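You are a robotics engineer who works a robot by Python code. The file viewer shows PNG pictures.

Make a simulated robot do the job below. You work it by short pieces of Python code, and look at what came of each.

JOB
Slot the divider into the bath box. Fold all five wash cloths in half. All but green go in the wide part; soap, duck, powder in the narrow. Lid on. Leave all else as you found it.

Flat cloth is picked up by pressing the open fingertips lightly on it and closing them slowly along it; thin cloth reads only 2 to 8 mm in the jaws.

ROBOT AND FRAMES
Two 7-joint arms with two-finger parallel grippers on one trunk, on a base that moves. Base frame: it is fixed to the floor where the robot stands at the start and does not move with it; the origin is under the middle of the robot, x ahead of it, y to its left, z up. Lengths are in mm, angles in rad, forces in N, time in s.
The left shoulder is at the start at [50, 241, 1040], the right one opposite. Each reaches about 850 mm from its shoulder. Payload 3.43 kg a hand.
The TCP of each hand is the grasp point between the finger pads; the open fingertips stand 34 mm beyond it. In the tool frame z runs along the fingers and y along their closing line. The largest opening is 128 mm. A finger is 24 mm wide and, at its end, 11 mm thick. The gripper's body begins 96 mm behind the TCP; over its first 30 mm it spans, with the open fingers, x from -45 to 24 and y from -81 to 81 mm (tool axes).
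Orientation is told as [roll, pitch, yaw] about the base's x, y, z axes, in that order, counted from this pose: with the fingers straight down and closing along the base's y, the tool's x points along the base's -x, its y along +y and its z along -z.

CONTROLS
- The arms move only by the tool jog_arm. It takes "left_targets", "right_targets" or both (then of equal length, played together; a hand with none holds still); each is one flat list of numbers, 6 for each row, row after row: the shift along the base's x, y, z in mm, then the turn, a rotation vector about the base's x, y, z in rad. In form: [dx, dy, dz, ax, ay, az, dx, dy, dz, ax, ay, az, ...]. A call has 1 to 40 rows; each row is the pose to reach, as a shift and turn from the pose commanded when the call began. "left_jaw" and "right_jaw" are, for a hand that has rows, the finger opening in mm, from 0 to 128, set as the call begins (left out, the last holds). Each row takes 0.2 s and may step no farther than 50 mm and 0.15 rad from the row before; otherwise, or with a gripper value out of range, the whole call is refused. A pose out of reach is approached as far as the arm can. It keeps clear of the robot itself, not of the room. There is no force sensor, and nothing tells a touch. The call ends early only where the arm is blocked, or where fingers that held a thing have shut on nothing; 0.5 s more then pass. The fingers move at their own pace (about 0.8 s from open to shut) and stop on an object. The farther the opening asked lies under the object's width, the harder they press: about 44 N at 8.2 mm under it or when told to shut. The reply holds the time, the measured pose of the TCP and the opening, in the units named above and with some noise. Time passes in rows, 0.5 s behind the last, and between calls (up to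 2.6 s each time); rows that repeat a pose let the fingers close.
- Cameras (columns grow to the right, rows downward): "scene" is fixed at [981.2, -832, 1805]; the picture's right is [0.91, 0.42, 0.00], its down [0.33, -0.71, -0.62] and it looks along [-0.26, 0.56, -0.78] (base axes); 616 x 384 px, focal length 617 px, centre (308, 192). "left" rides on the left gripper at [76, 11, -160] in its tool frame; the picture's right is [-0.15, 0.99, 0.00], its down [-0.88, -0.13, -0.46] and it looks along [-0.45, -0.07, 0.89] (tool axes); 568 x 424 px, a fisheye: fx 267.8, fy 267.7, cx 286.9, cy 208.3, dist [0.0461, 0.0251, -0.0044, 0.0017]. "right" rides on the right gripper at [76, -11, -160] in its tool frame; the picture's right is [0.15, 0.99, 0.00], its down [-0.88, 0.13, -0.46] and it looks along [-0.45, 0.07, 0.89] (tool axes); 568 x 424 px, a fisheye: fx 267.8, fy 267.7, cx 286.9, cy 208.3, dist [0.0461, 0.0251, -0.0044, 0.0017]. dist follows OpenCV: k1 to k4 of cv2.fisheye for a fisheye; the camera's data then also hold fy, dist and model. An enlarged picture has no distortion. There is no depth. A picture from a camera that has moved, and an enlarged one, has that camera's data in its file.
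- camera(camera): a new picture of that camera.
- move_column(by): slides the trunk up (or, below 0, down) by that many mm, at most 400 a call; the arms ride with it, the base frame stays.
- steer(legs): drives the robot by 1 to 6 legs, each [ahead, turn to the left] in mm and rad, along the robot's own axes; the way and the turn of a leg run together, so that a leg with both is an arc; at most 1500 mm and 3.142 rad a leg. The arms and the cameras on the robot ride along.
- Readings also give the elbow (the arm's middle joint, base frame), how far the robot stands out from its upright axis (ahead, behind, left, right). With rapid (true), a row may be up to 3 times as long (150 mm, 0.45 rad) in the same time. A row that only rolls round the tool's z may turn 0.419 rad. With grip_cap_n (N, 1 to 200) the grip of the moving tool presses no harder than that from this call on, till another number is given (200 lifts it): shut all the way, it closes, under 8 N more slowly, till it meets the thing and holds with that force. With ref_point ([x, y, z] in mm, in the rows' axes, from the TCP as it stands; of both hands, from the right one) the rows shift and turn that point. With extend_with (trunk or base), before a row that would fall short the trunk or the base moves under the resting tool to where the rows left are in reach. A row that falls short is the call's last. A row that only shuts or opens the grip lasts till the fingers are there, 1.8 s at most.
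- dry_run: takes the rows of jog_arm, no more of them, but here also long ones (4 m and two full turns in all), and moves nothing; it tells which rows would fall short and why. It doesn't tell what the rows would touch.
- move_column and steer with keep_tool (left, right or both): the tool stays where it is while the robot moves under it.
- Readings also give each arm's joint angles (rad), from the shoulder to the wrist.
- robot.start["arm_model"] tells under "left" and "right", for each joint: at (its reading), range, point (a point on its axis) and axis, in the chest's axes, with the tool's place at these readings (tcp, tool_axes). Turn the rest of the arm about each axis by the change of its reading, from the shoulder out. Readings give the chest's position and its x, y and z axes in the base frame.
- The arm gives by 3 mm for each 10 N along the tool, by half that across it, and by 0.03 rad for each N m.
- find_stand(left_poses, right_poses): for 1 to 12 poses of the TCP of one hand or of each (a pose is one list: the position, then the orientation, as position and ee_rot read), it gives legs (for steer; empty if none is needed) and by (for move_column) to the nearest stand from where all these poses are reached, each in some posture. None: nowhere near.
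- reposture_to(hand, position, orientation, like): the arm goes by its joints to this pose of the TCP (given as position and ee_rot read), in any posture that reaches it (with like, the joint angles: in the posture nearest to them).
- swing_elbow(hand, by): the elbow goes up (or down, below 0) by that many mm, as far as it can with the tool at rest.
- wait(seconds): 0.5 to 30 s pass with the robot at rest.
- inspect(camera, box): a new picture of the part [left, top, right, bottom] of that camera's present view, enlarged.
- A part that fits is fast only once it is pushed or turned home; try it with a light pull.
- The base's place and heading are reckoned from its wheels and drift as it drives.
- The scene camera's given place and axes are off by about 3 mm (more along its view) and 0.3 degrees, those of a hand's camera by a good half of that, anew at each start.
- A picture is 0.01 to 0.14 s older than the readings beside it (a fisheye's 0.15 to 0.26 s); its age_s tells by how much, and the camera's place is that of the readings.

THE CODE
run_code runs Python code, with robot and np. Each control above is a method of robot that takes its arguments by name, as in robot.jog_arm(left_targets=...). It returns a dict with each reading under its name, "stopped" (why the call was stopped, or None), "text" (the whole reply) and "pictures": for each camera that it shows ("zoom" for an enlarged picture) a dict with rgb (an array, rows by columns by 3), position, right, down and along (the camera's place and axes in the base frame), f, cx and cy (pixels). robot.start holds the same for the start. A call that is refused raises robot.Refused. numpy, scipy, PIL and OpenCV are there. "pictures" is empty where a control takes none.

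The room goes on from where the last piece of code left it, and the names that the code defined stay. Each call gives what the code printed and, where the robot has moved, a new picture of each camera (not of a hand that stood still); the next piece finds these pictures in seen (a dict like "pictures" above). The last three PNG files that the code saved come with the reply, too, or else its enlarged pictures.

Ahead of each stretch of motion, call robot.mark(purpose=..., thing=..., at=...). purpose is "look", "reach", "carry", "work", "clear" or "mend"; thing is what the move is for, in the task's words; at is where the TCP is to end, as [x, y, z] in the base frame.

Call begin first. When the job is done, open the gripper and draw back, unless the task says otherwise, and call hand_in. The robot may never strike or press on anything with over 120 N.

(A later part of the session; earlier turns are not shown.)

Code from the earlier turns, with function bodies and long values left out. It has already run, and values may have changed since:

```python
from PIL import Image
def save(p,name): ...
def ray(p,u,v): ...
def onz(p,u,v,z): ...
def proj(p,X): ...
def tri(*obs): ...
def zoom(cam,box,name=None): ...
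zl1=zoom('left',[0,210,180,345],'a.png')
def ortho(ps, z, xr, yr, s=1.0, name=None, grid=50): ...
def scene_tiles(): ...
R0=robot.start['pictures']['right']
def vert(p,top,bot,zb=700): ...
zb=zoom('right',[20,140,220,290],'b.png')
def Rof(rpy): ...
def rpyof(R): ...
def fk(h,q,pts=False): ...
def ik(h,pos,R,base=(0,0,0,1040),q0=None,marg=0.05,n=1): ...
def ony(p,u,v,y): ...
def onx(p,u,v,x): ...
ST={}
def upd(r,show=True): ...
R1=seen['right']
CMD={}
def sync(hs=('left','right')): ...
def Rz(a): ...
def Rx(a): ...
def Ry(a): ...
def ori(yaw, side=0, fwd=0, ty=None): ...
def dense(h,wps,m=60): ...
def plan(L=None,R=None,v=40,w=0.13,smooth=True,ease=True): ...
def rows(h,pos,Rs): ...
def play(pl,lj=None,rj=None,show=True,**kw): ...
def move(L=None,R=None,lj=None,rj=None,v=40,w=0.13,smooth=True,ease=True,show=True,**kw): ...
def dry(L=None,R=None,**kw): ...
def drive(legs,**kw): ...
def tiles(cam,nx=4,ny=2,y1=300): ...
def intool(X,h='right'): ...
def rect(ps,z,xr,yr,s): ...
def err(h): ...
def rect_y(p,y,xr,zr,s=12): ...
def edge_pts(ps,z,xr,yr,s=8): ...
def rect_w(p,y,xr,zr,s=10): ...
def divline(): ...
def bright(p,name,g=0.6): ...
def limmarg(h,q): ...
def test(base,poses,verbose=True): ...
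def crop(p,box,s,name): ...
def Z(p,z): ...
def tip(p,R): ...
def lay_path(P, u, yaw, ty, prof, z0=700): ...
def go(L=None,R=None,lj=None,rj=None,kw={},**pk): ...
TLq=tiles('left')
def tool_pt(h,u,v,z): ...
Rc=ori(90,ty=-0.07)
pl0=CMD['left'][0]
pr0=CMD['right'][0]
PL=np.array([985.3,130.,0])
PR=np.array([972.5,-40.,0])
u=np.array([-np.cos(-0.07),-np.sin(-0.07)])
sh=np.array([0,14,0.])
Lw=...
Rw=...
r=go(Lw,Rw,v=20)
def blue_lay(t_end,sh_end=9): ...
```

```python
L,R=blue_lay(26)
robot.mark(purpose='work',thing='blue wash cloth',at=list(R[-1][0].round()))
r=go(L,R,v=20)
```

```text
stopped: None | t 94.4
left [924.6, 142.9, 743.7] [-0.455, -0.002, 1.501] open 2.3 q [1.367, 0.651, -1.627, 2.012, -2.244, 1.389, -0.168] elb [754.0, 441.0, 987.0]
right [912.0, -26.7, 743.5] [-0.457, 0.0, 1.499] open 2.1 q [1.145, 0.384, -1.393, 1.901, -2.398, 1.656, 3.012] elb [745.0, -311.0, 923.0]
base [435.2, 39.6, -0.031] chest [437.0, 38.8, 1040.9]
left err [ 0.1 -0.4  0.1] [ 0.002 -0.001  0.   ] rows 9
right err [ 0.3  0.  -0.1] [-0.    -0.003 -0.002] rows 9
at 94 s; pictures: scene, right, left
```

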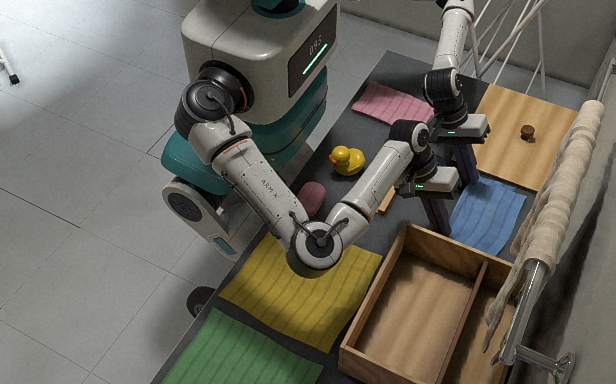

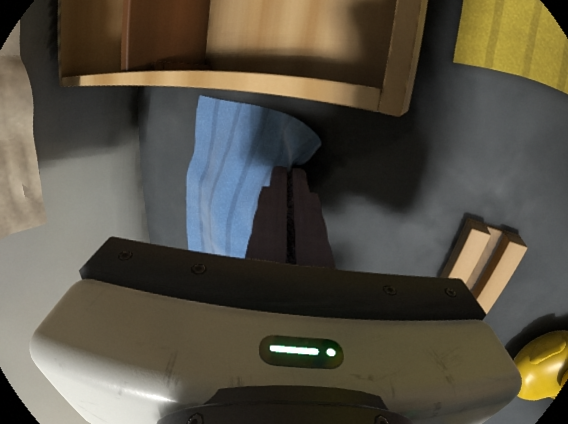

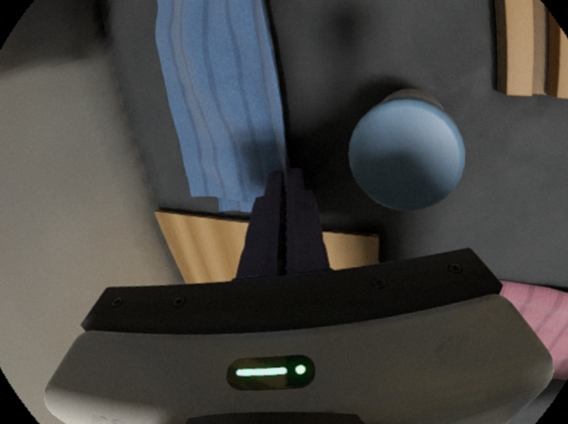

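```python
zl=zoom('left',[130,60,310,240]); bright(zl,'a.png',0.8)
zr=zoom('right',[165,85,345,265]); bright(zr,'b.png',0.8)
zs=zoom('scene',[430,165,545,265]); bright(zs,'c.png',0.8)
```

```text
at 94 s; pictures: a.png, b.png, c.png
```

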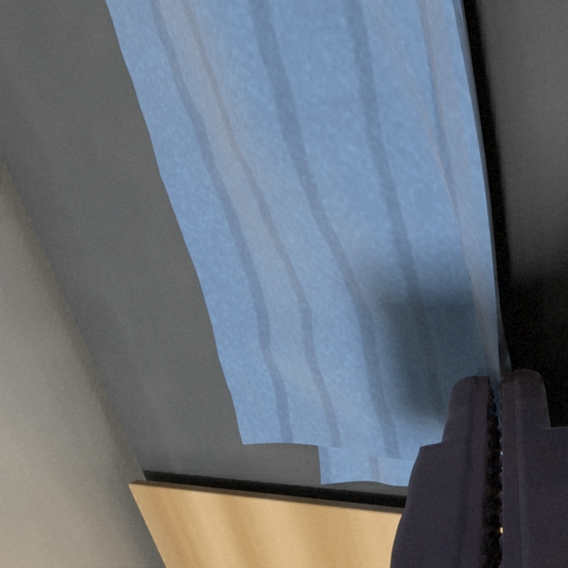

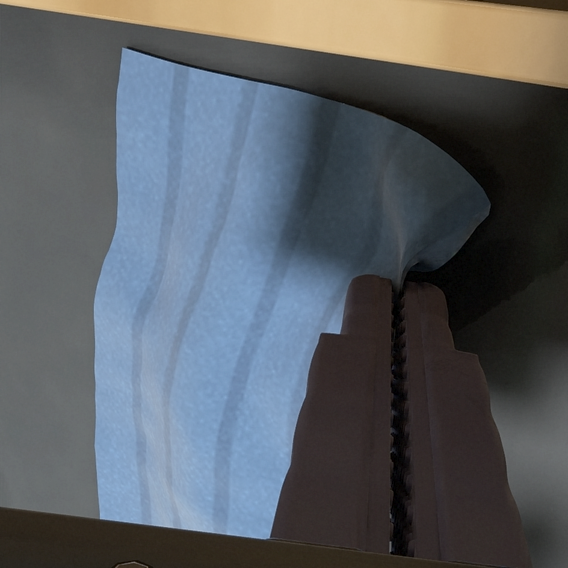

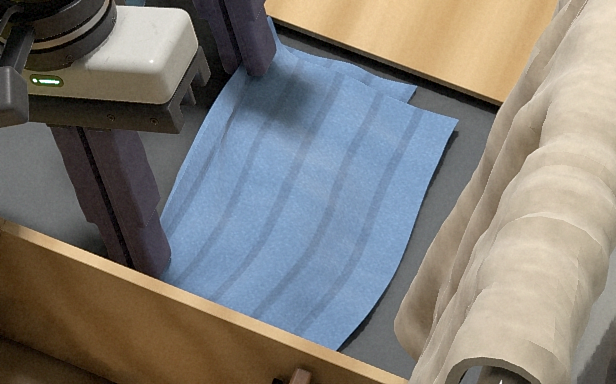

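```python
def blue_path(pr):
    L=[lay_path(PL+[0,s,0],u,90,-0.07,[(d,h,t)])[0] for d,h,t,s in pr]
    R=[lay_path(PR+[0,s,0],u,90,-0.07,[(d,h,t)])[0] for d,h,t,s in pr]
    return L,R
L,R=blue_path([(20,65,29,7),(-30,124,33,5),(-70,131,35,5)])
robot.mark(purpose='mend',thing='blue wash cloth',at=list(R[-1][0].round()))
r=go(L,R,v=[25,22,14])
```

```text
stopped: None | t 96.9
left [1035.8, 130.7, 859.2] [-0.613, 0.0, 1.499] open 2.3 q [1.539, 0.55, -1.496, 1.723, -2.147, 1.377, -0.4] elb [775.0, 413.0, 1034.0]
right [1023.5, -38.8, 859.3] [-0.614, 0.0, 1.501] open 2.1 q [1.353, 0.33, -1.26, 1.642, -2.354, 1.618, 2.772] elb [769.0, -297.0, 982.0]
base [435.2, 39.6, -0.031] chest [437.0, 38.7, 1040.8]
left err [ 0.1 -0.8  0.3] [-0.    -0.002 -0.002] rows 10
right err [ 0.6 -0.3  0.4] [-0.    -0.003  0.   ] rows 10
at 97 s; pictures: scene, right, left
```

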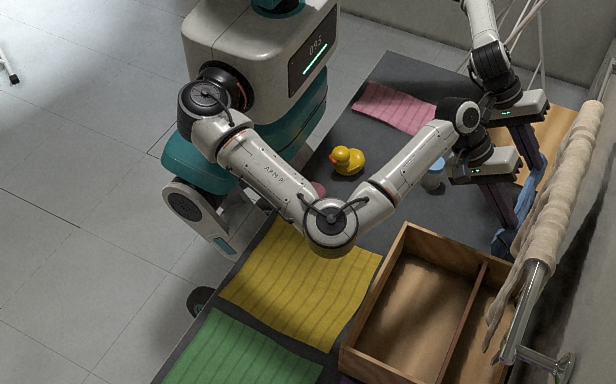

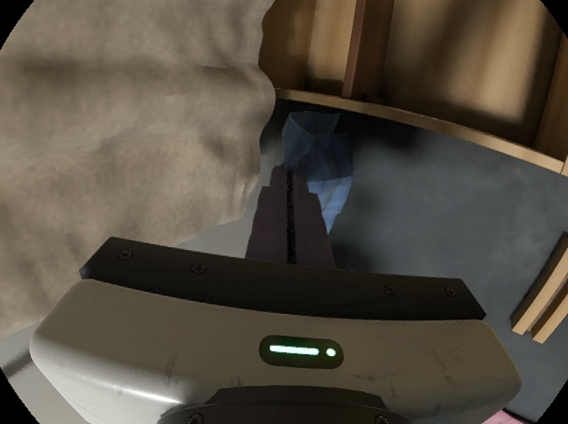

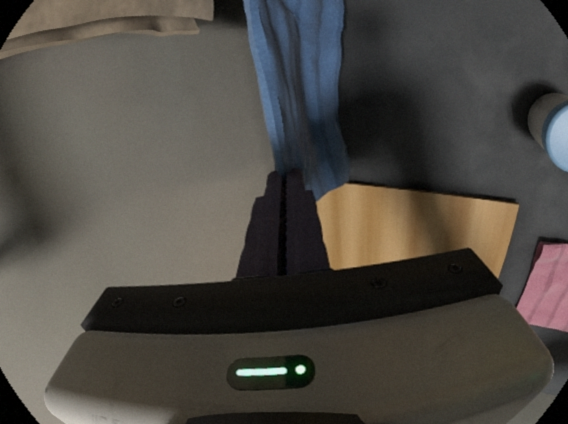

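```python
zl=zoom('left',[200,0,420,220]); bright(zl,'a.png',0.7)
zr=zoom('right',[230,90,410,270]); bright(zr,'b.png',0.6)
zs=zoom('scene',[450,130,565,270]); bright(zs,'c.png',0.8)
```

```text
at 98 s; pictures: a.png, b.png, c.png
```

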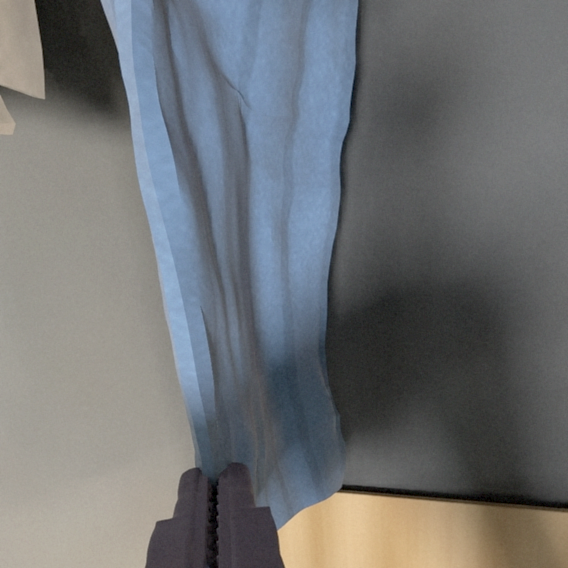

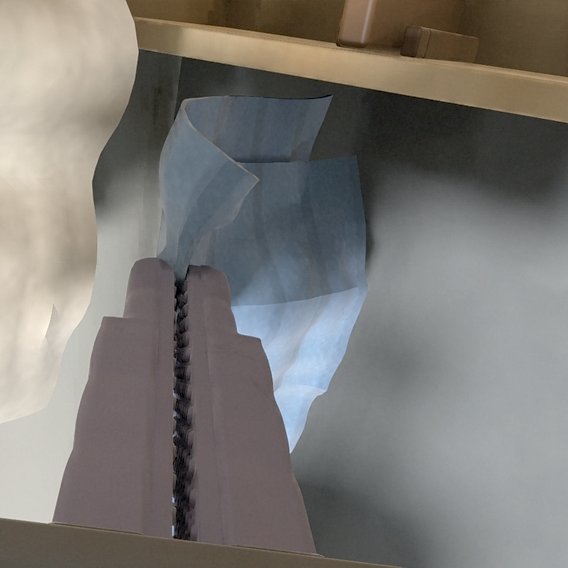

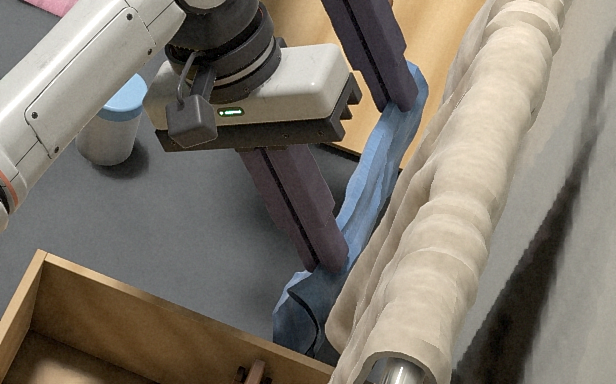

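```python
for n,p,uv in [('near RB',zr,(358,156)),('far RB',zr,(331,95)),('near mid',zr,(367,250)),('near mid2',zr,(327,392)),('crease end',zr,(259,181)),('near LB',zl,(345,483)),('near midL',zl,(327,330)),('near midL2',zl,(355,60))]:
    print(n,[onz(p,*uv,z).round() for z in (702,715,730)])
# edge match between left and right cameras, scene silhouette
def edge3(p1,pts1,p2,pts2):
    out=[]
    for uv in pts1:
        best=None
        for z in np.arange(690,800,1.):
            X=onz(p1,*uv,z); q=proj(p2,[X])[0]
            P2=np.array(pts2,float); d=1e9
            for a,b in zip(P2[:-1],P2[1:]):
                t=np.clip((q-a)@(b-a)/((b-a)@(b-a)),0,1); d=min(d,np.linalg.norm(a+t*(b-a)-q))
            if best is None or d<best[0]: best=(round(d,1),X.round())
        out.append(best)
    return out
print(tri((zr,259,181),(zs,287,290)))
print(tri((zr,358,156),(zs,274,338)),tri((zr,367,250),(zs,276,305)))
print(edge3(zl,[(355,60),(340,180),(327,330)],zs,[(274,338),(276,305),(296,272),(337,212),(360,160),(380,112)]))
```

```text
near RB [array([1048.,  -69.,  702.]), array([1043.,  -70.,  715.]), array([1037.,  -72.,  730.])]
far RB [array([1063.,  -89.,  702.]), array([1058.,  -90.,  715.]), array([1051.,  -91.,  730.])]
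near mid [array([1037.,  -34.,  702.]), array([1032.,  -37.,  715.]), array([1027.,  -41.,  730.])]
near mid2 [array([1042.,   32.,  702.]), array([1037.,   26.,  715.]), array([1031.,   19.,  730.])]
crease end [array([1089.,  -52.,  702.]), array([1083.,  -54.,  715.]), array([1075.,  -57.,  730.])]
near LB [array([1064.,  178.,  702.]), array([1058.,  173.,  715.]), array([1051.,  167.,  730.])]
near midL [array([1065.,   90.,  702.]), array([1059.,   89.,  715.]), array([1051.,   87.,  730.])]
near midL2 [array([1038.,  -16.,  702.]), array([1033.,  -12.,  715.]), array([1027.,   -8.,  730.])]
(array([1022.5,  -75.7,  831. ]), [0.9, 0.9])
(array([1024.9,  -76.1,  770.7]), [3.6, 3.6]) (array([1017.8,  -48. ,  770.1]), [5.0, 5.0])
[(np.float64(0.3), array([1025.,   -7.,  735.])), (np.float64(0.0), array([1033.,   30.,  742.])), (np.float64(0.1), array([1044.,   86.,  745.]))]
at 98 s; pictures: none, as the robot has not moved
```

```python
L,R=blue_path([(-69,110,35,5),(-44,97,34,5),(-6,84,32,6),(24,56,29,8),(44,24,27,9),(50,13,26,9)])
robot.mark(purpose='work',thing='blue wash cloth',at=list(R[-1][0].round()))
r=go(L,R,v=[15,22,22,20,18,14])
zl=zoom('left',[130,60,310,240]); bright(zl,'a.png',0.8)
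zr=zoom('right',[165,85,345,265]); bright(zr,'b.png',0.8)
zs=zoom('scene',[430,165,545,265]); bright(zs,'c.png',0.8)
```

```text
stopped: None | t 100.7
left [920.6, 143.3, 743.8] [-0.459, 0.002, 1.501] open 2.3 q [1.363, 0.66, -1.623, 2.032, -2.251, 1.395, -0.159] elb [753.0, 443.0, 986.0]
right [907.4, -26.3, 743.7] [-0.457, 0.0, 1.499] open 2.1 q [1.131, 0.384, -1.379, 1.918, -2.407, 1.676, 3.012] elb [744.0, -311.0, 918.0]
base [435.2, 39.6, -0.031] chest [437.0, 38.8, 1039.7]
left err [ 0.  -0.2  0.2] [-0.002 -0.005  0.   ] rows 11
right err [-0.4  0.2  0.1] [-0.    -0.003 -0.002] rows 11
at 101 s; pictures: scene, right, left, a.png, b.png, c.png
```

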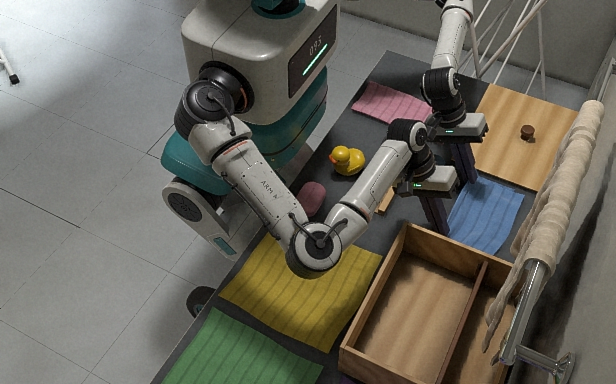

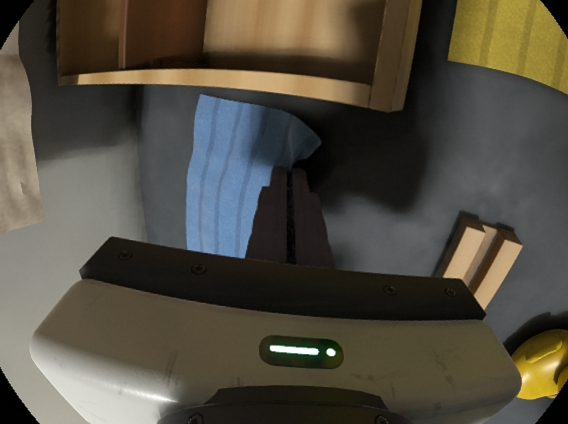

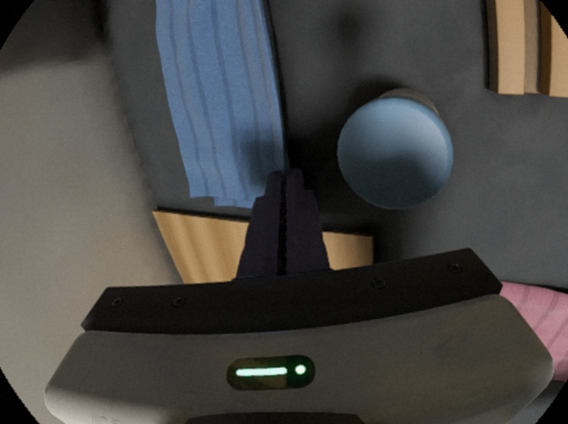

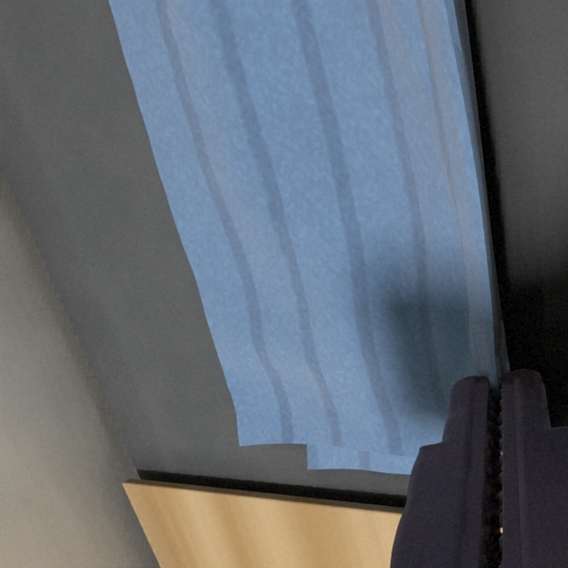

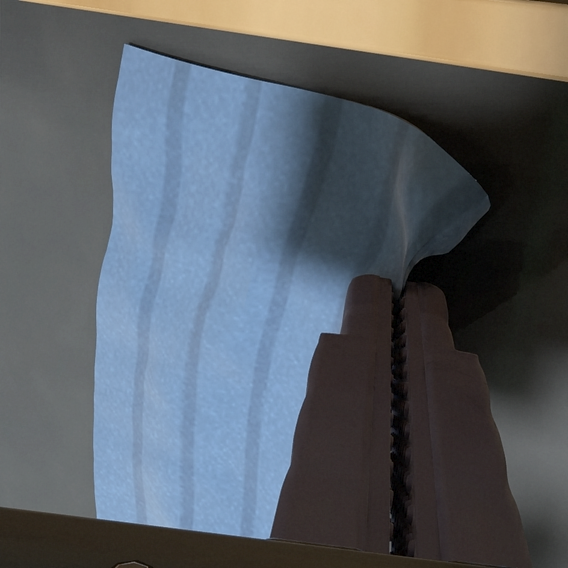

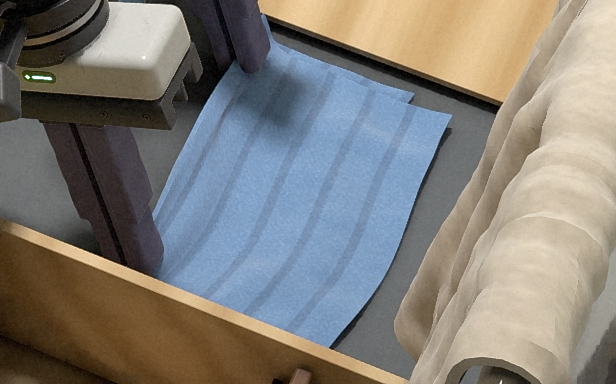

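```python
Lq=robot.camera(camera='left')['pictures']['left']; Rq=robot.camera(camera='right')['pictures']['right']
zl=zoom('left',[130,60,310,240]); zr=zoom('right',[165,85,345,265])
A=ortho([Lq,zl],703,(880,1080),(-10,200),3,None,grid=20);B=ortho([Rq,zr],703,(880,1080),(-110,100),3,None,grid=20)
Image.fromarray(np.clip(255*(np.hstack([A,B])/255.)**.7,0,255).astype(np.uint8)).save('a.png')
z3_=zoom('left',[180,170,260,230]); bright(z3_,'b.png',0.7)
zs=zoom('scene',[470,170,525,205]); bright(zs,'c.png',0.8)
```

```text
at 101 s; pictures: a.png, b.png, c.png
```

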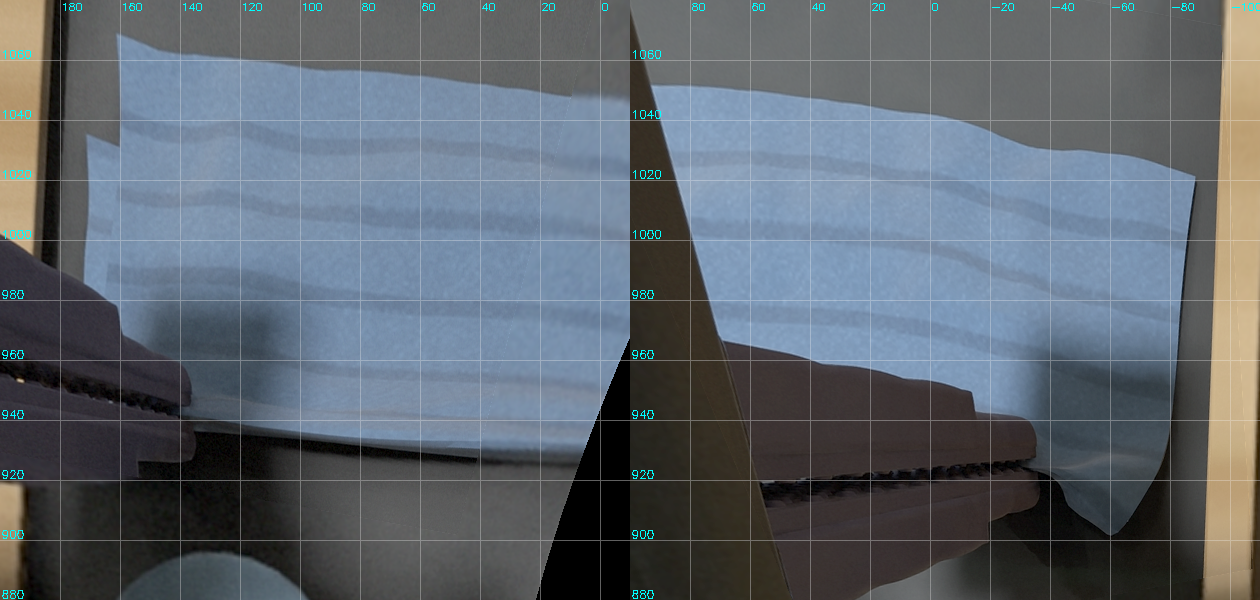

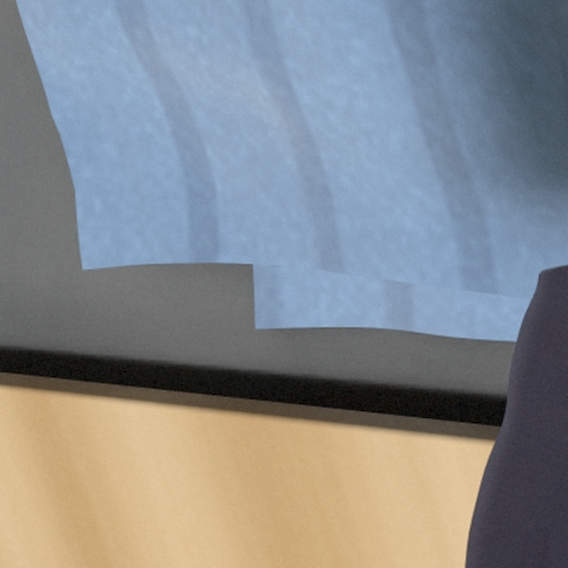

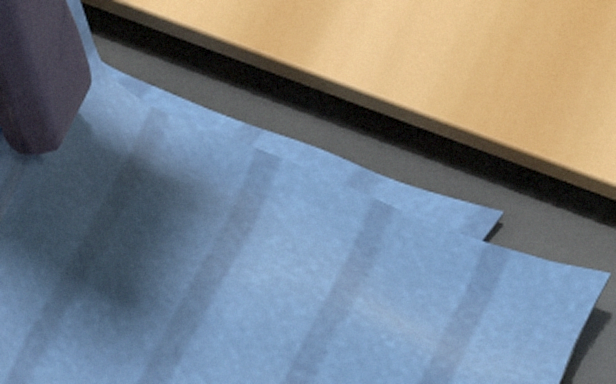

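```python
def camof(h,pos,rpy):
    R=Rof(rpy); s=1 if h=='left' else -1
    return dict(position=np.array(pos)+R@np.array([76,11*s,-160.]),right=R@np.array([-0.1486*s,0.9889,0]),down=R@np.array([-0.88,-0.1321*s,-0.4565]),along=R@np.array([-0.4514,-0.068*s,0.8898]),f=267.8,fy=267.7,cx=286.9,cy=208.3,dist=Lq['dist'],model='fisheye')
c=camof('left',[985.2,129.4,735.6],[-0.003,0.002,1.499])
print('left: far corner',onz(c,159,233,702).round(),'near corner',onz(c,413,208,702).round(),'far edge',onz(c,135,170,702).round(),'near edge',onz(c,409,160,702).round())
c=camof('right',[972.1,-39.3,735.8],[0,0,1.503])
print('right: far edge',onz(c,148,175,702).round(),'near edge',onz(c,409,180,702).round())
c=camof('left',[635.9,378.9,735.5],[0.005,0,3.086]); print('pink L',onz(c,160,175,702).round(),onz(c,412,165,702).round())
c=camof('right',[804.7,368.3,735.5],[-0.005,0.003,3.079]); print('pink R',onz(c,166,165,702).round(),onz(c,408,185,702).round())
zl=zoom('left',[255,120,315,200]); bright(zl,'a.png',0.55)
zs=zoom('scene',[445,160,490,200]); bright(zs,'b.png',0.7)
```

```text
left: far corner [1111.  151.  702.] near corner [884. 175. 702.] far edge [1106.   89.  702.] near edge [887. 130. 702.]
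right: far edge [1087.  -38.  702.] near edge [872. -51. 702.]
pink L [665. 479. 702.] [632. 277. 702.]
pink R [813. 466. 702.] [813. 269. 702.]
at 101 s; pictures: a.png, b.png
```

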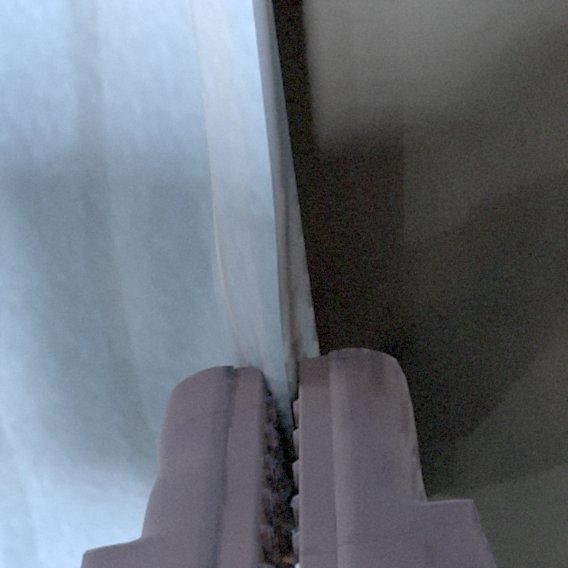

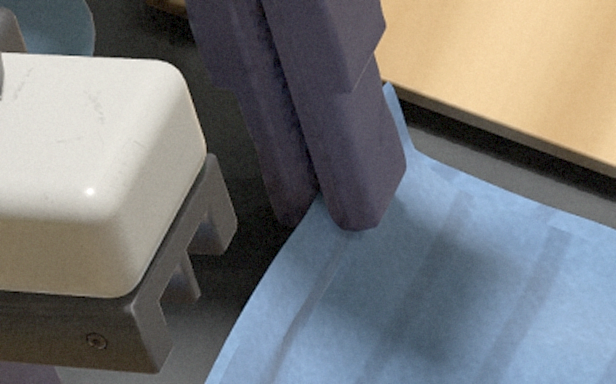

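```python
robot.mark(purpose='mend',thing='blue wash cloth',at=[930,-30,790])
r=move([(None,None)],[(None,None)],lj=22,rj=22,grip_cap_n=200,show=False)
L,R=blue_path([(59,38,21,9),(48,60,3,9)])
r=go(L,R,v=20)
```

```text
stopped: None | t 102.9
left [935.7, 142.2, 794.4] [-0.054, 0.0, 1.499] open 22.3 q [1.484, 0.522, -1.484, 1.625, -1.691, 1.592, -0.511] elb [778.0, 406.0, 1017.0]
right [923.0, -27.4, 794.7] [-0.054, 0.0, 1.501] open 22.3 q [1.257, 0.272, -1.176, 1.536, -1.95, 1.833, 2.747] elb [767.0, -279.0, 953.0]
base [435.2, 39.6, -0.031] chest [436.9, 38.8, 1039.7]
left err [ 0.1 -0.3  0.4] [-0.    -0.002 -0.002] rows 5
right err [0.2 0.1 0.7] [-0.    -0.002  0.   ] rows 5
at 103 s; pictures: scene, right, left
```

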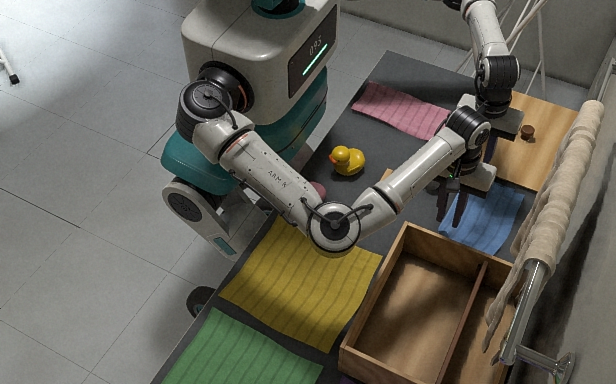

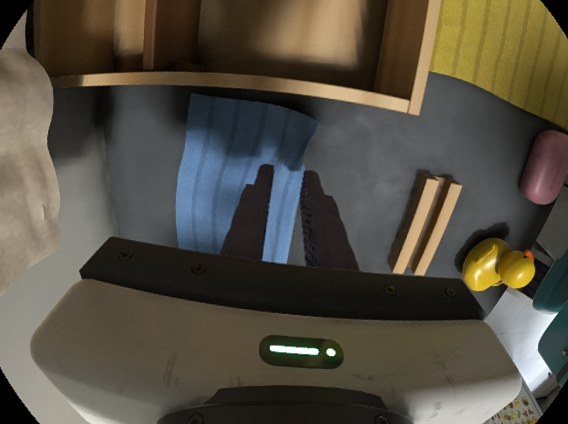

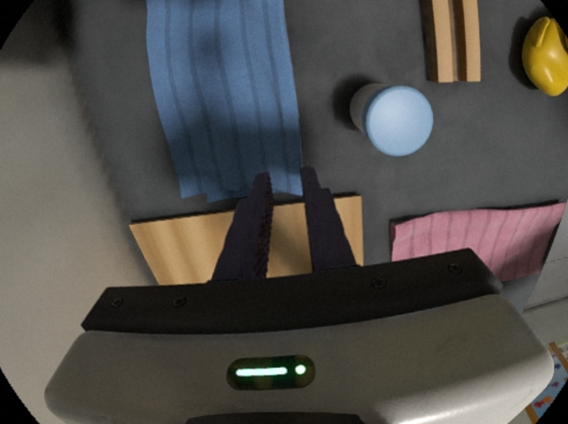

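```python
def map2(xr,yrL,yrR,z=703,s=2.6,name='a.png',g=0.7):
    global Lq,Rq,TLq,TRq
    Lq=robot.camera(camera='left')['pictures']['left']; Rq=robot.camera(camera='right')['pictures']['right']
    TLq=tiles('left');TRq=tiles('right')
    A=ortho([Lq]+TLq,z,xr,yrL,s,None,grid=20);B=ortho([Rq]+TRq,z,xr,yrR,s,None,grid=20)
    Image.fromarray(np.clip(255*(np.hstack([A,B])/255.)**g,0,255).astype(np.uint8)).save(name)
map2((860,1090),(-40,200),(-110,100))
zs=zoom('scene',[430,165,545,265]); bright(zs,'b.png',0.8)
```

```text
at 103 s; pictures: a.png, b.png
```

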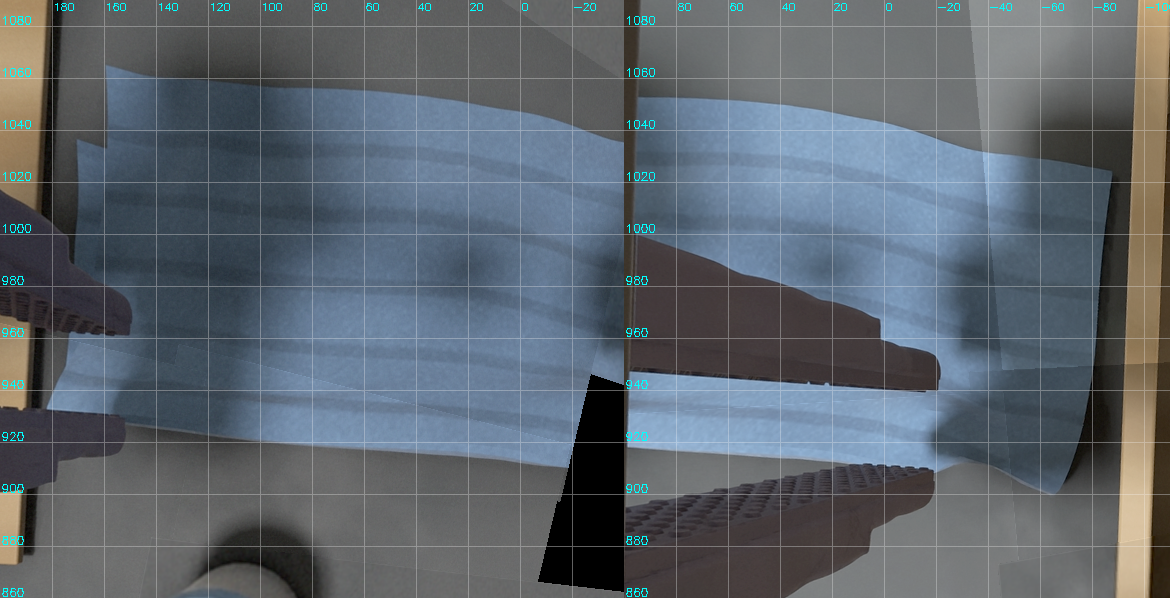

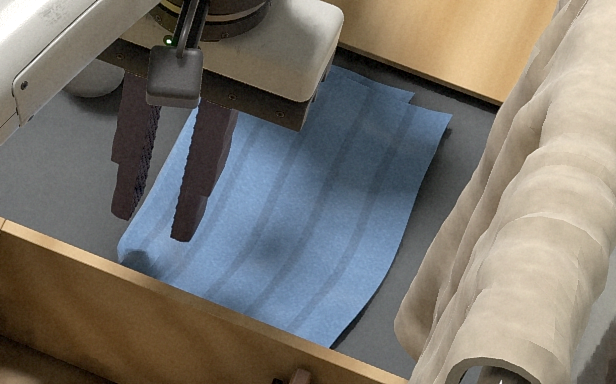

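```python
Rc=ori(90,fwd=1.5,ty=-0.085)
PL=np.array([936,138.,0]);PR=np.array([920,-28.,0])
robot.mark(purpose='mend',thing='blue wash cloth',at=[920,-28,736])
def T(p,z,R): return tip(Z(p,z-34),R)
r=go([T(PL,765,Rc),T(PL,743,Rc),T(PL,733.3,Rc)],[T(PR,765,Rc),T(PR,743,Rc),T(PR,733.3,Rc)],lj=44,rj=44,v=[15,12,4])
Lq=robot.camera(camera='left')['pictures']['left']
if r and min(err('left')[0][2],err('right')[0][2])>1.8:
    r=move([(None,None)],[(None,None)],lj=0,rj=0,grip_cap_n=20,ease=False)
```

```text
stopped: None | t 104.9
left [935.2, 137.9, 735.4] [-0.03, -0.003, 1.485] open 44.1 q [1.391, 0.492, -1.538, 1.566, -1.758, 1.506, -0.545] elb [778.0, 397.0, 990.0]
right [919.4, -28.3, 735.2] [-0.033, 0.0, 1.489] open 44.1 q [1.162, 0.281, -1.232, 1.504, -2.012, 1.735, 2.731] elb [757.0, -281.0, 926.0]
base [435.2, 39.6, -0.031] chest [436.4, 38.8, 1039.8]
left err [ 0.1 -0.2  2.1] [ 0.003 -0.004 -0.001] rows 8
right err [ 0.3 -0.4  1.9] [-0.001 -0.007  0.003] rows 8
stopped: None | t 108.2
left [934.5, 136.0, 737.5] [-0.028, 0.003, 1.483] open 3.6 q [1.391, 0.49, -1.532, 1.567, -1.751, 1.506, -0.546] elb [778.0, 397.0, 990.0]
right [919.6, -27.9, 736.1] [-0.031, -0.002, 1.484] open 2.7 q [1.164, 0.278, -1.229, 1.497, -2.009, 1.737, 2.733] elb [757.0, -280.0, 926.0]
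base [435.2, 39.6, -0.031] chest [436.1, 38.6, 1039.7]
left err [-0.6 -2.1  4.2] [-0.003 -0.002 -0.003] rows 1
right err [0.5 0.  2.8] [ 0.002 -0.005 -0.002] rows 1
at 108 s; pictures: scene, right, left
```

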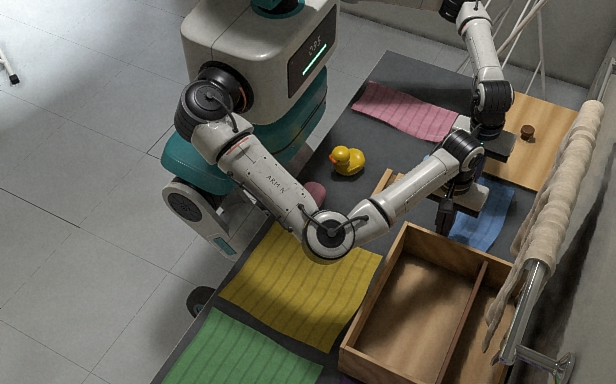

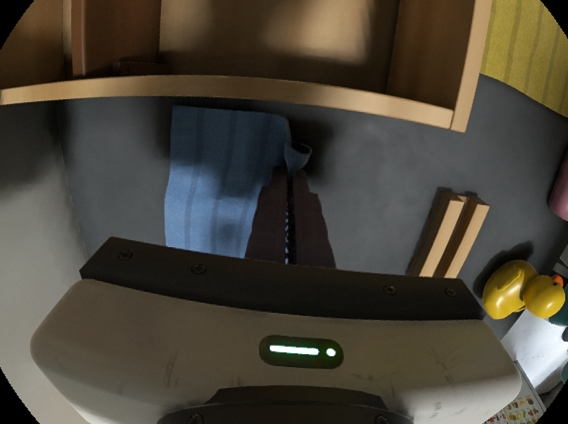

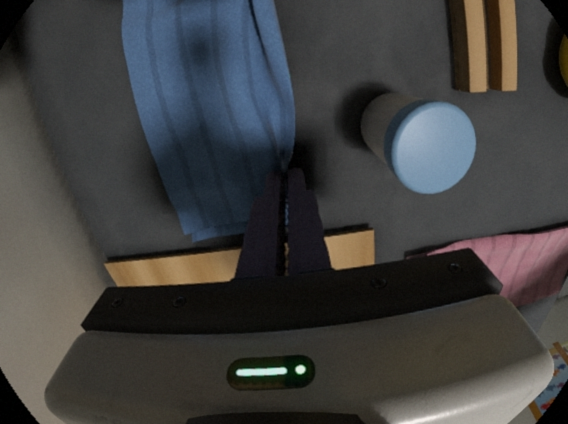

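```python
map2((860,1090),(-40,200),(-110,100))
zs=zoom('scene',[430,165,545,265]); bright(zs,'b.png',0.8)
zr=zoom('right',[230,90,350,210]); bright(zr,'c.png',0.6)
```

```text
at 108 s; pictures: a.png, b.png, c.png
```

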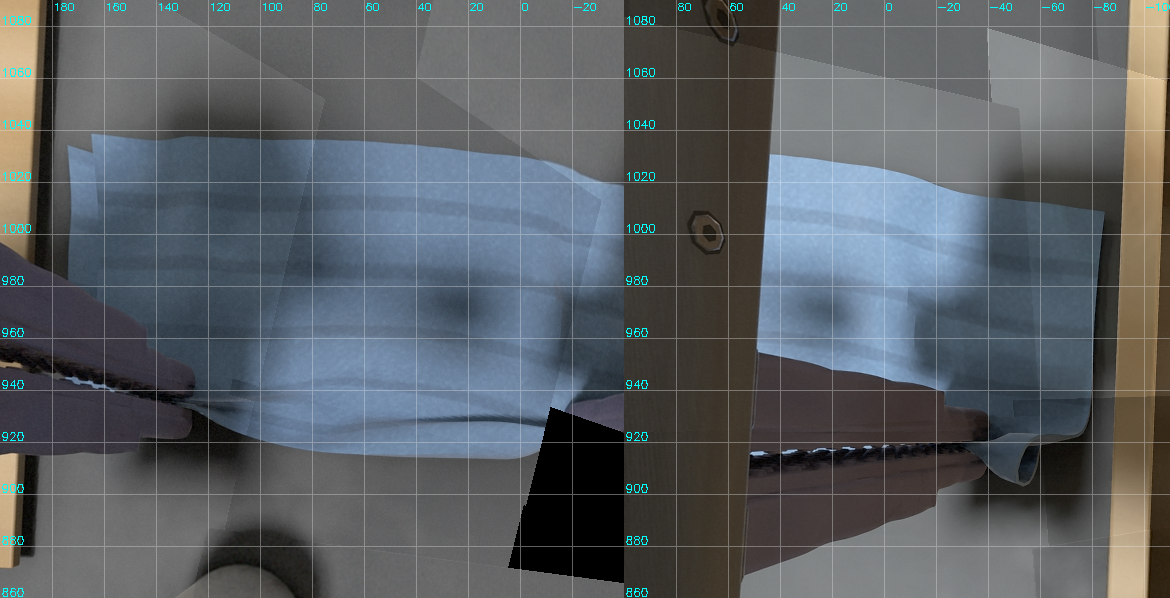

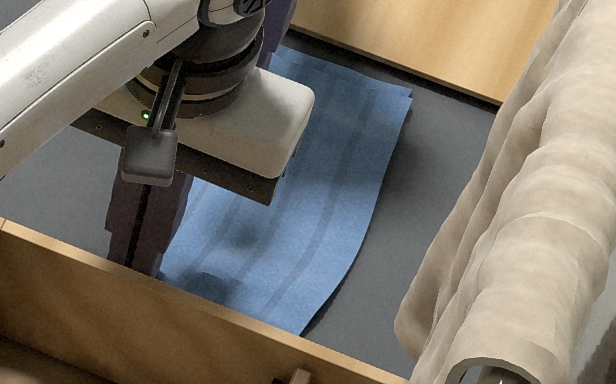

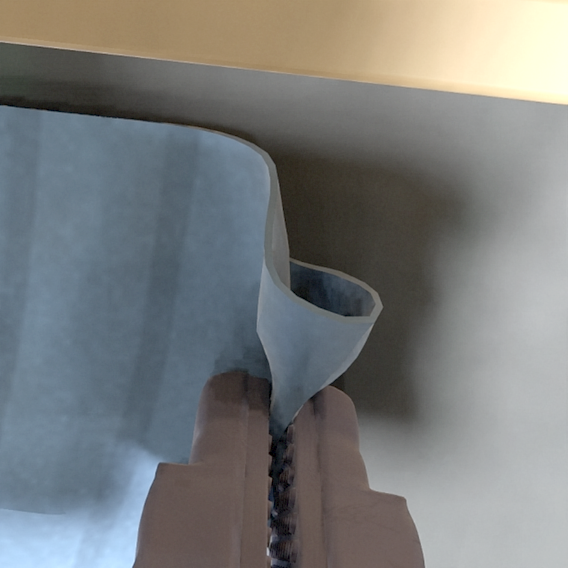

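```python
u=np.array([-np.cos(-0.085),-np.sin(-0.085)])
def path2(PL,PR,u,yaw,ty,pr,z0=700): return lay_path(PL,u,yaw,ty,pr,z0),lay_path(PR,u,yaw,ty,pr,z0)
PL=np.array([935.5,139.,0]);PR=np.array([920,-29.,0])
L,R=path2(PL,PR,u,90,-0.085,[(-8,20,5),(-24,46,16),(-6,28,23),(8,13,26)])
robot.mark(purpose='work',thing='blue wash cloth',at=list(R[-1][0].round()))
r=go(L,R,v=14)
if r:
    robot.mark(purpose='clear',thing='blue wash cloth',at=[900,-30,860])
    r=move([(None,None)],[(None,None)],lj=22,rj=22,grip_cap_n=200,show=False)
    L,R=path2(PL,PR,u,90,-0.085,[(17,38,21),(12,100,3),(30,135,0)])
    r=go(L,R,v=[20,35,35])
```

```text
stopped: None | t 110.5
left [913.5, 140.8, 744.0] [-0.454, 0.002, 1.483] open 3.1 q [1.358, 0.661, -1.621, 2.053, -2.255, 1.4, -0.161] elb [752.0, 444.0, 985.0]
right [897.7, -26.8, 743.9] [-0.455, -0.003, 1.489] open 2.5 q [1.07, 0.377, -1.326, 1.95, -2.452, 1.728, 3.005] elb [736.0, -309.0, 903.0]
base [435.3, 39.6, -0.031] chest [437.1, 38.8, 1040.7]
left err [ 0.8 -0.1  0.4] [-0.002 -0.    -0.003] rows 9
right err [0.5 0.3 0.3] [ 0.003 -0.001  0.003] rows 9
stopped: None | t 112.9
left [905.9, 141.7, 869.1] [-0.002, 0.002, 1.485] open 22.1 q [1.613, 0.534, -1.421, 1.679, -1.517, 1.735, -0.468] elb [777.0, 409.0, 1054.0]
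right [890.1, -26.6, 868.9] [0.0, -0.002, 1.487] open 21.4 q [1.459, 0.305, -1.222, 1.606, -1.672, 1.887, 2.885] elb [776.0, -290.0, 1013.0]
base [435.2, 39.6, -0.031] chest [437.0, 38.8, 1039.7]
left err [0.3 0.2 0.1] [-0.002 -0.002 -0.001] rows 6
right err [-0.  -0.1 -0.1] [ 0.002 -0.     0.001] rows 6
at 113 s; pictures: scene, right, left
```

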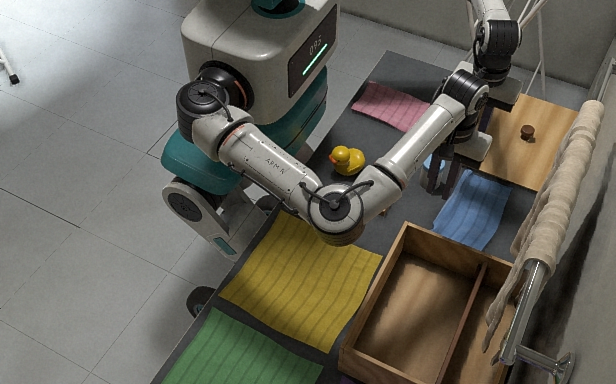

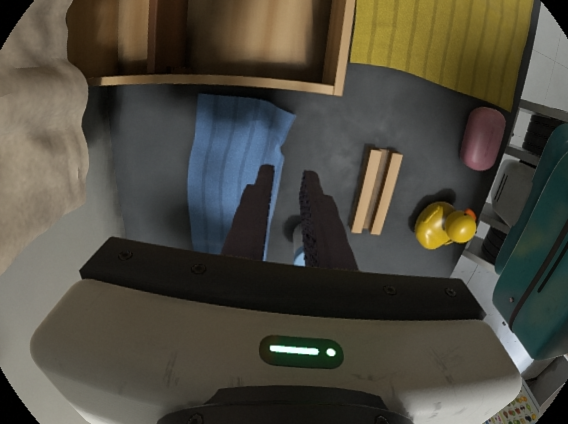

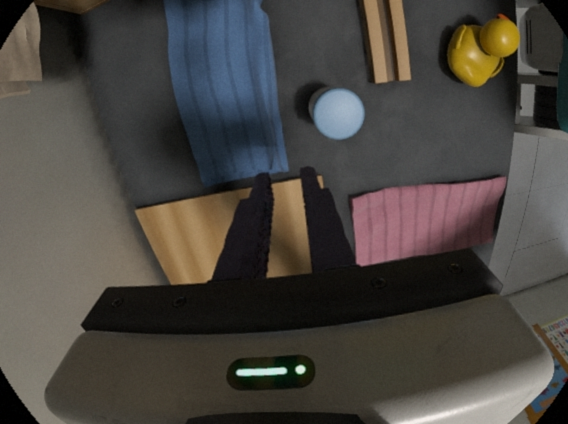

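```python
map2((860,1090),(-40,200),(-110,100))
zs=zoom('scene',[430,165,545,265]); bright(zs,'b.png',0.8)
```

```text
at 113 s; pictures: a.png, b.png
```

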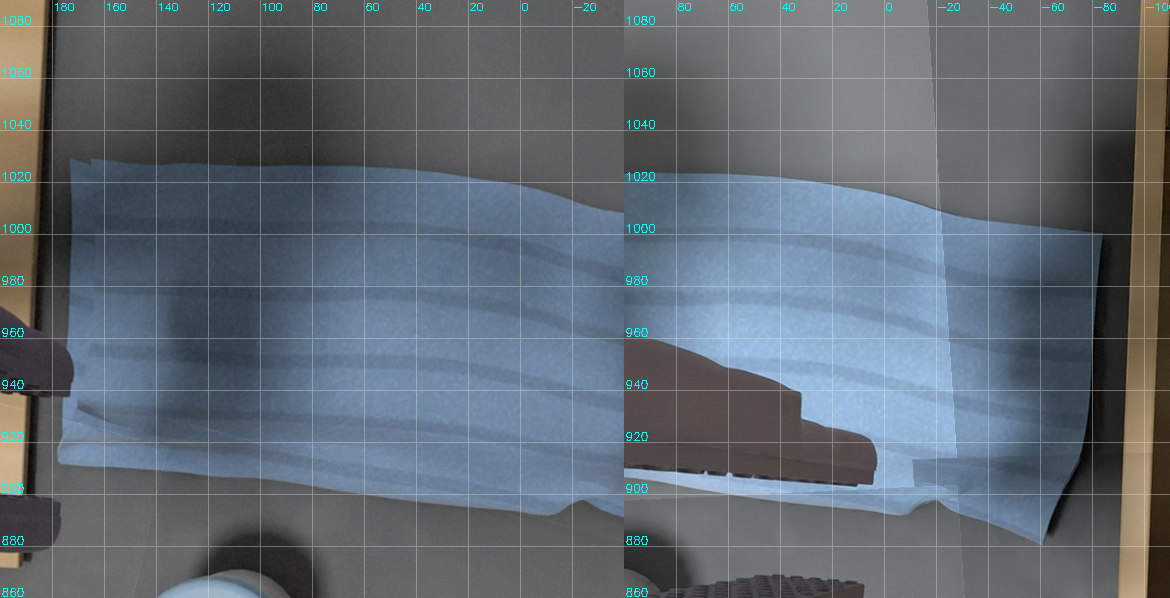

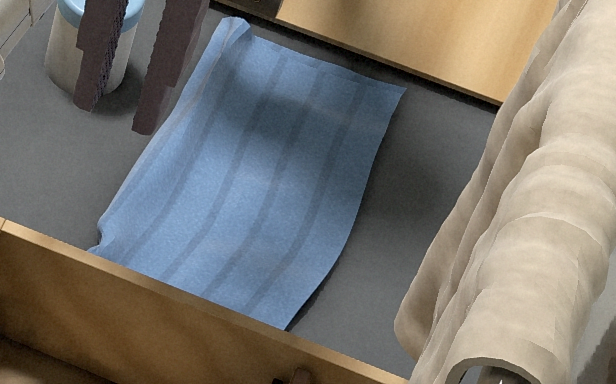

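```python
def line3(p1,a1,b1_,p2,a2,b2_):
    o2,d2a=ray(p2,*a2);_,d2b=ray(p2,*b2_); n=np.cross(d2a,d2b); out=[]
    for uv in (a1,b1_):
        o,d=ray(p1,*uv); out.append((o+d*((o2-o)@n)/(d@n)).round())
    return out
print('bar1',line3(zl1,(0,270),(100,220),zb,(0,240),(70,222)))
print('bar2',line3(zl1,(0,412),(172,297),zb,(0,370),(115,322)))
crop(R0,(0,60,200,424),3,'a.png'); crop(R1,(0,0,160,424),3,'b.png')
zoom('right',[330,0,568,200],'c.png')
```

```text
bar1 [array([  817., -1463.,   464.]), array([  802., -1400.,   342.])]
bar2 [array([ 1090., -1533.,   587.]), array([ 1052., -1417.,   348.])]
at 113 s; pictures: a.png, b.png, c.png
```

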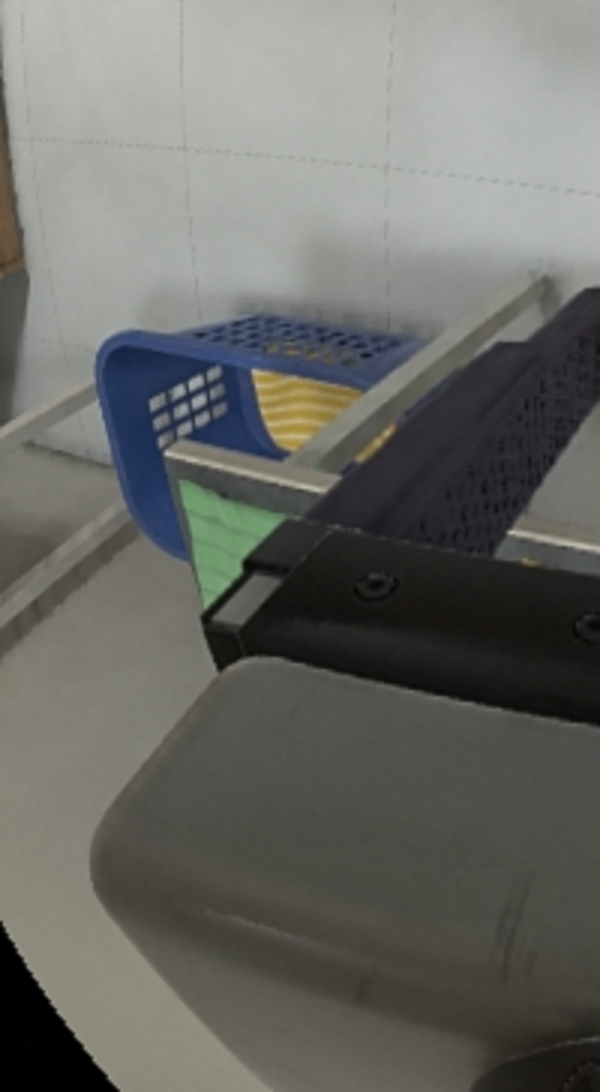

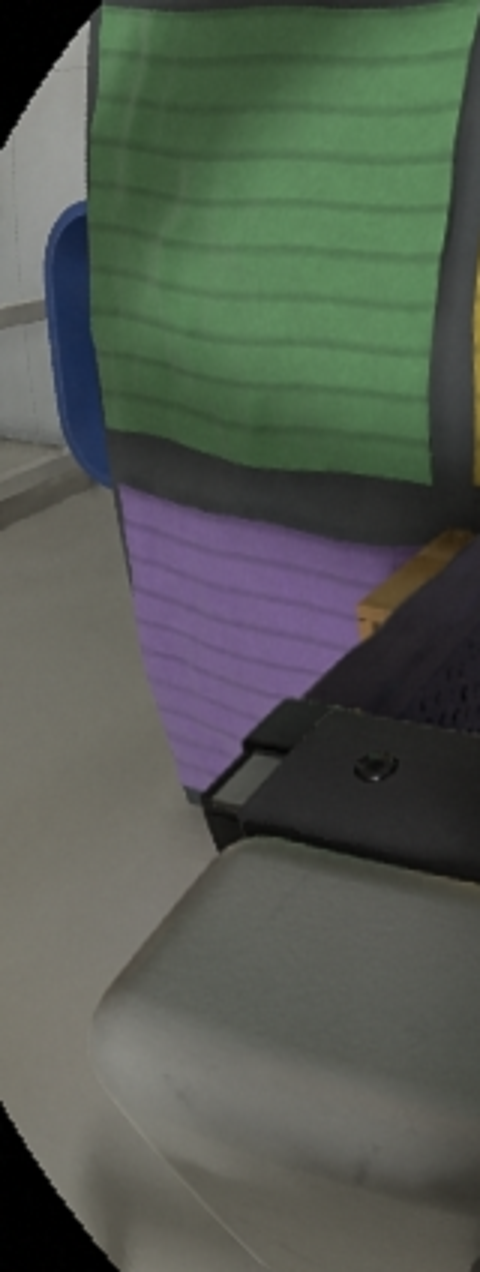

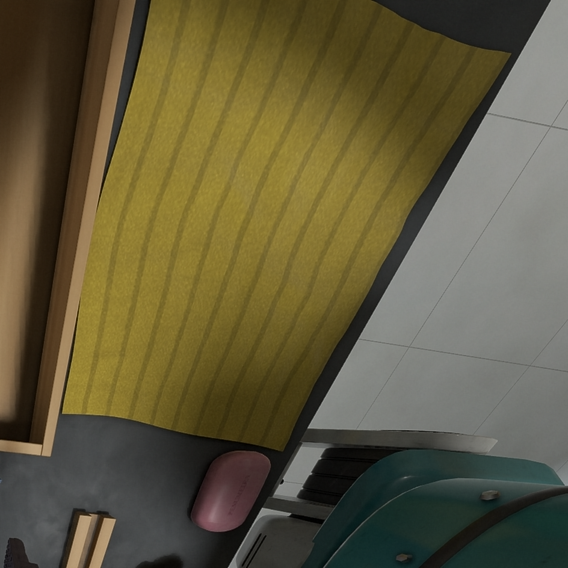

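```python
robot.mark(purpose='reach',thing='yellow wash cloth',at=[687,-325,735])
r=drive([[-148,0],[0,-0.62]])
```

```text
stopped: None | t 116.1
left [734.8, -140.2, 869.2] [-0.002, 0.002, 0.878] open 22.1 q [1.613, 0.534, -1.419, 1.681, -1.517, 1.735, -0.468] elb [781.0, 153.0, 1054.0]
right [626.0, -269.7, 869.1] [0.0, -0.002, 0.88] open 21.4 q [1.459, 0.305, -1.22, 1.606, -1.672, 1.888, 2.885] elb [382.0, -420.0, 1013.0]
base [289.3, 42.2, -0.644] chest [291.2, 42.9, 1039.7]
at 116 s; pictures: scene, right, left
```

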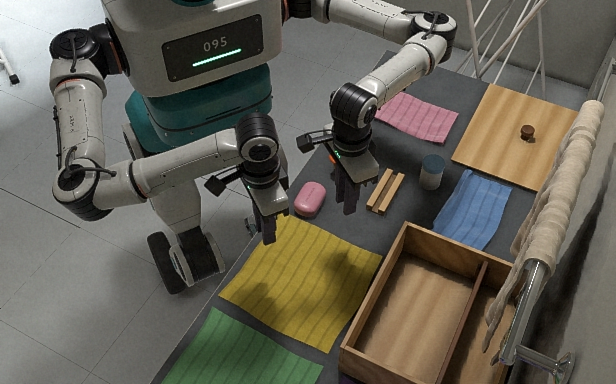

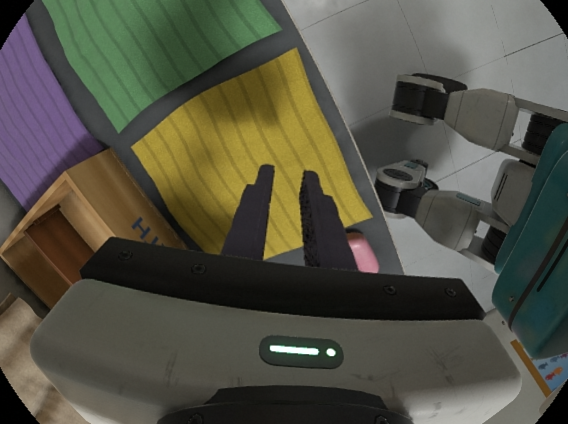

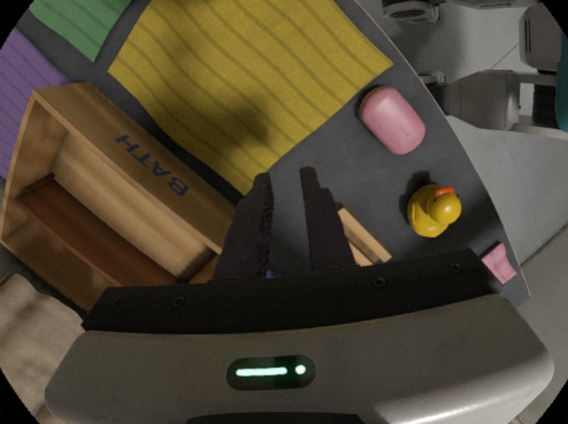

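```python
map2((540,860),(-390,-90),(-390,-90),z=702,s=2.2)
```

```text
at 116 s; pictures: a.png
```

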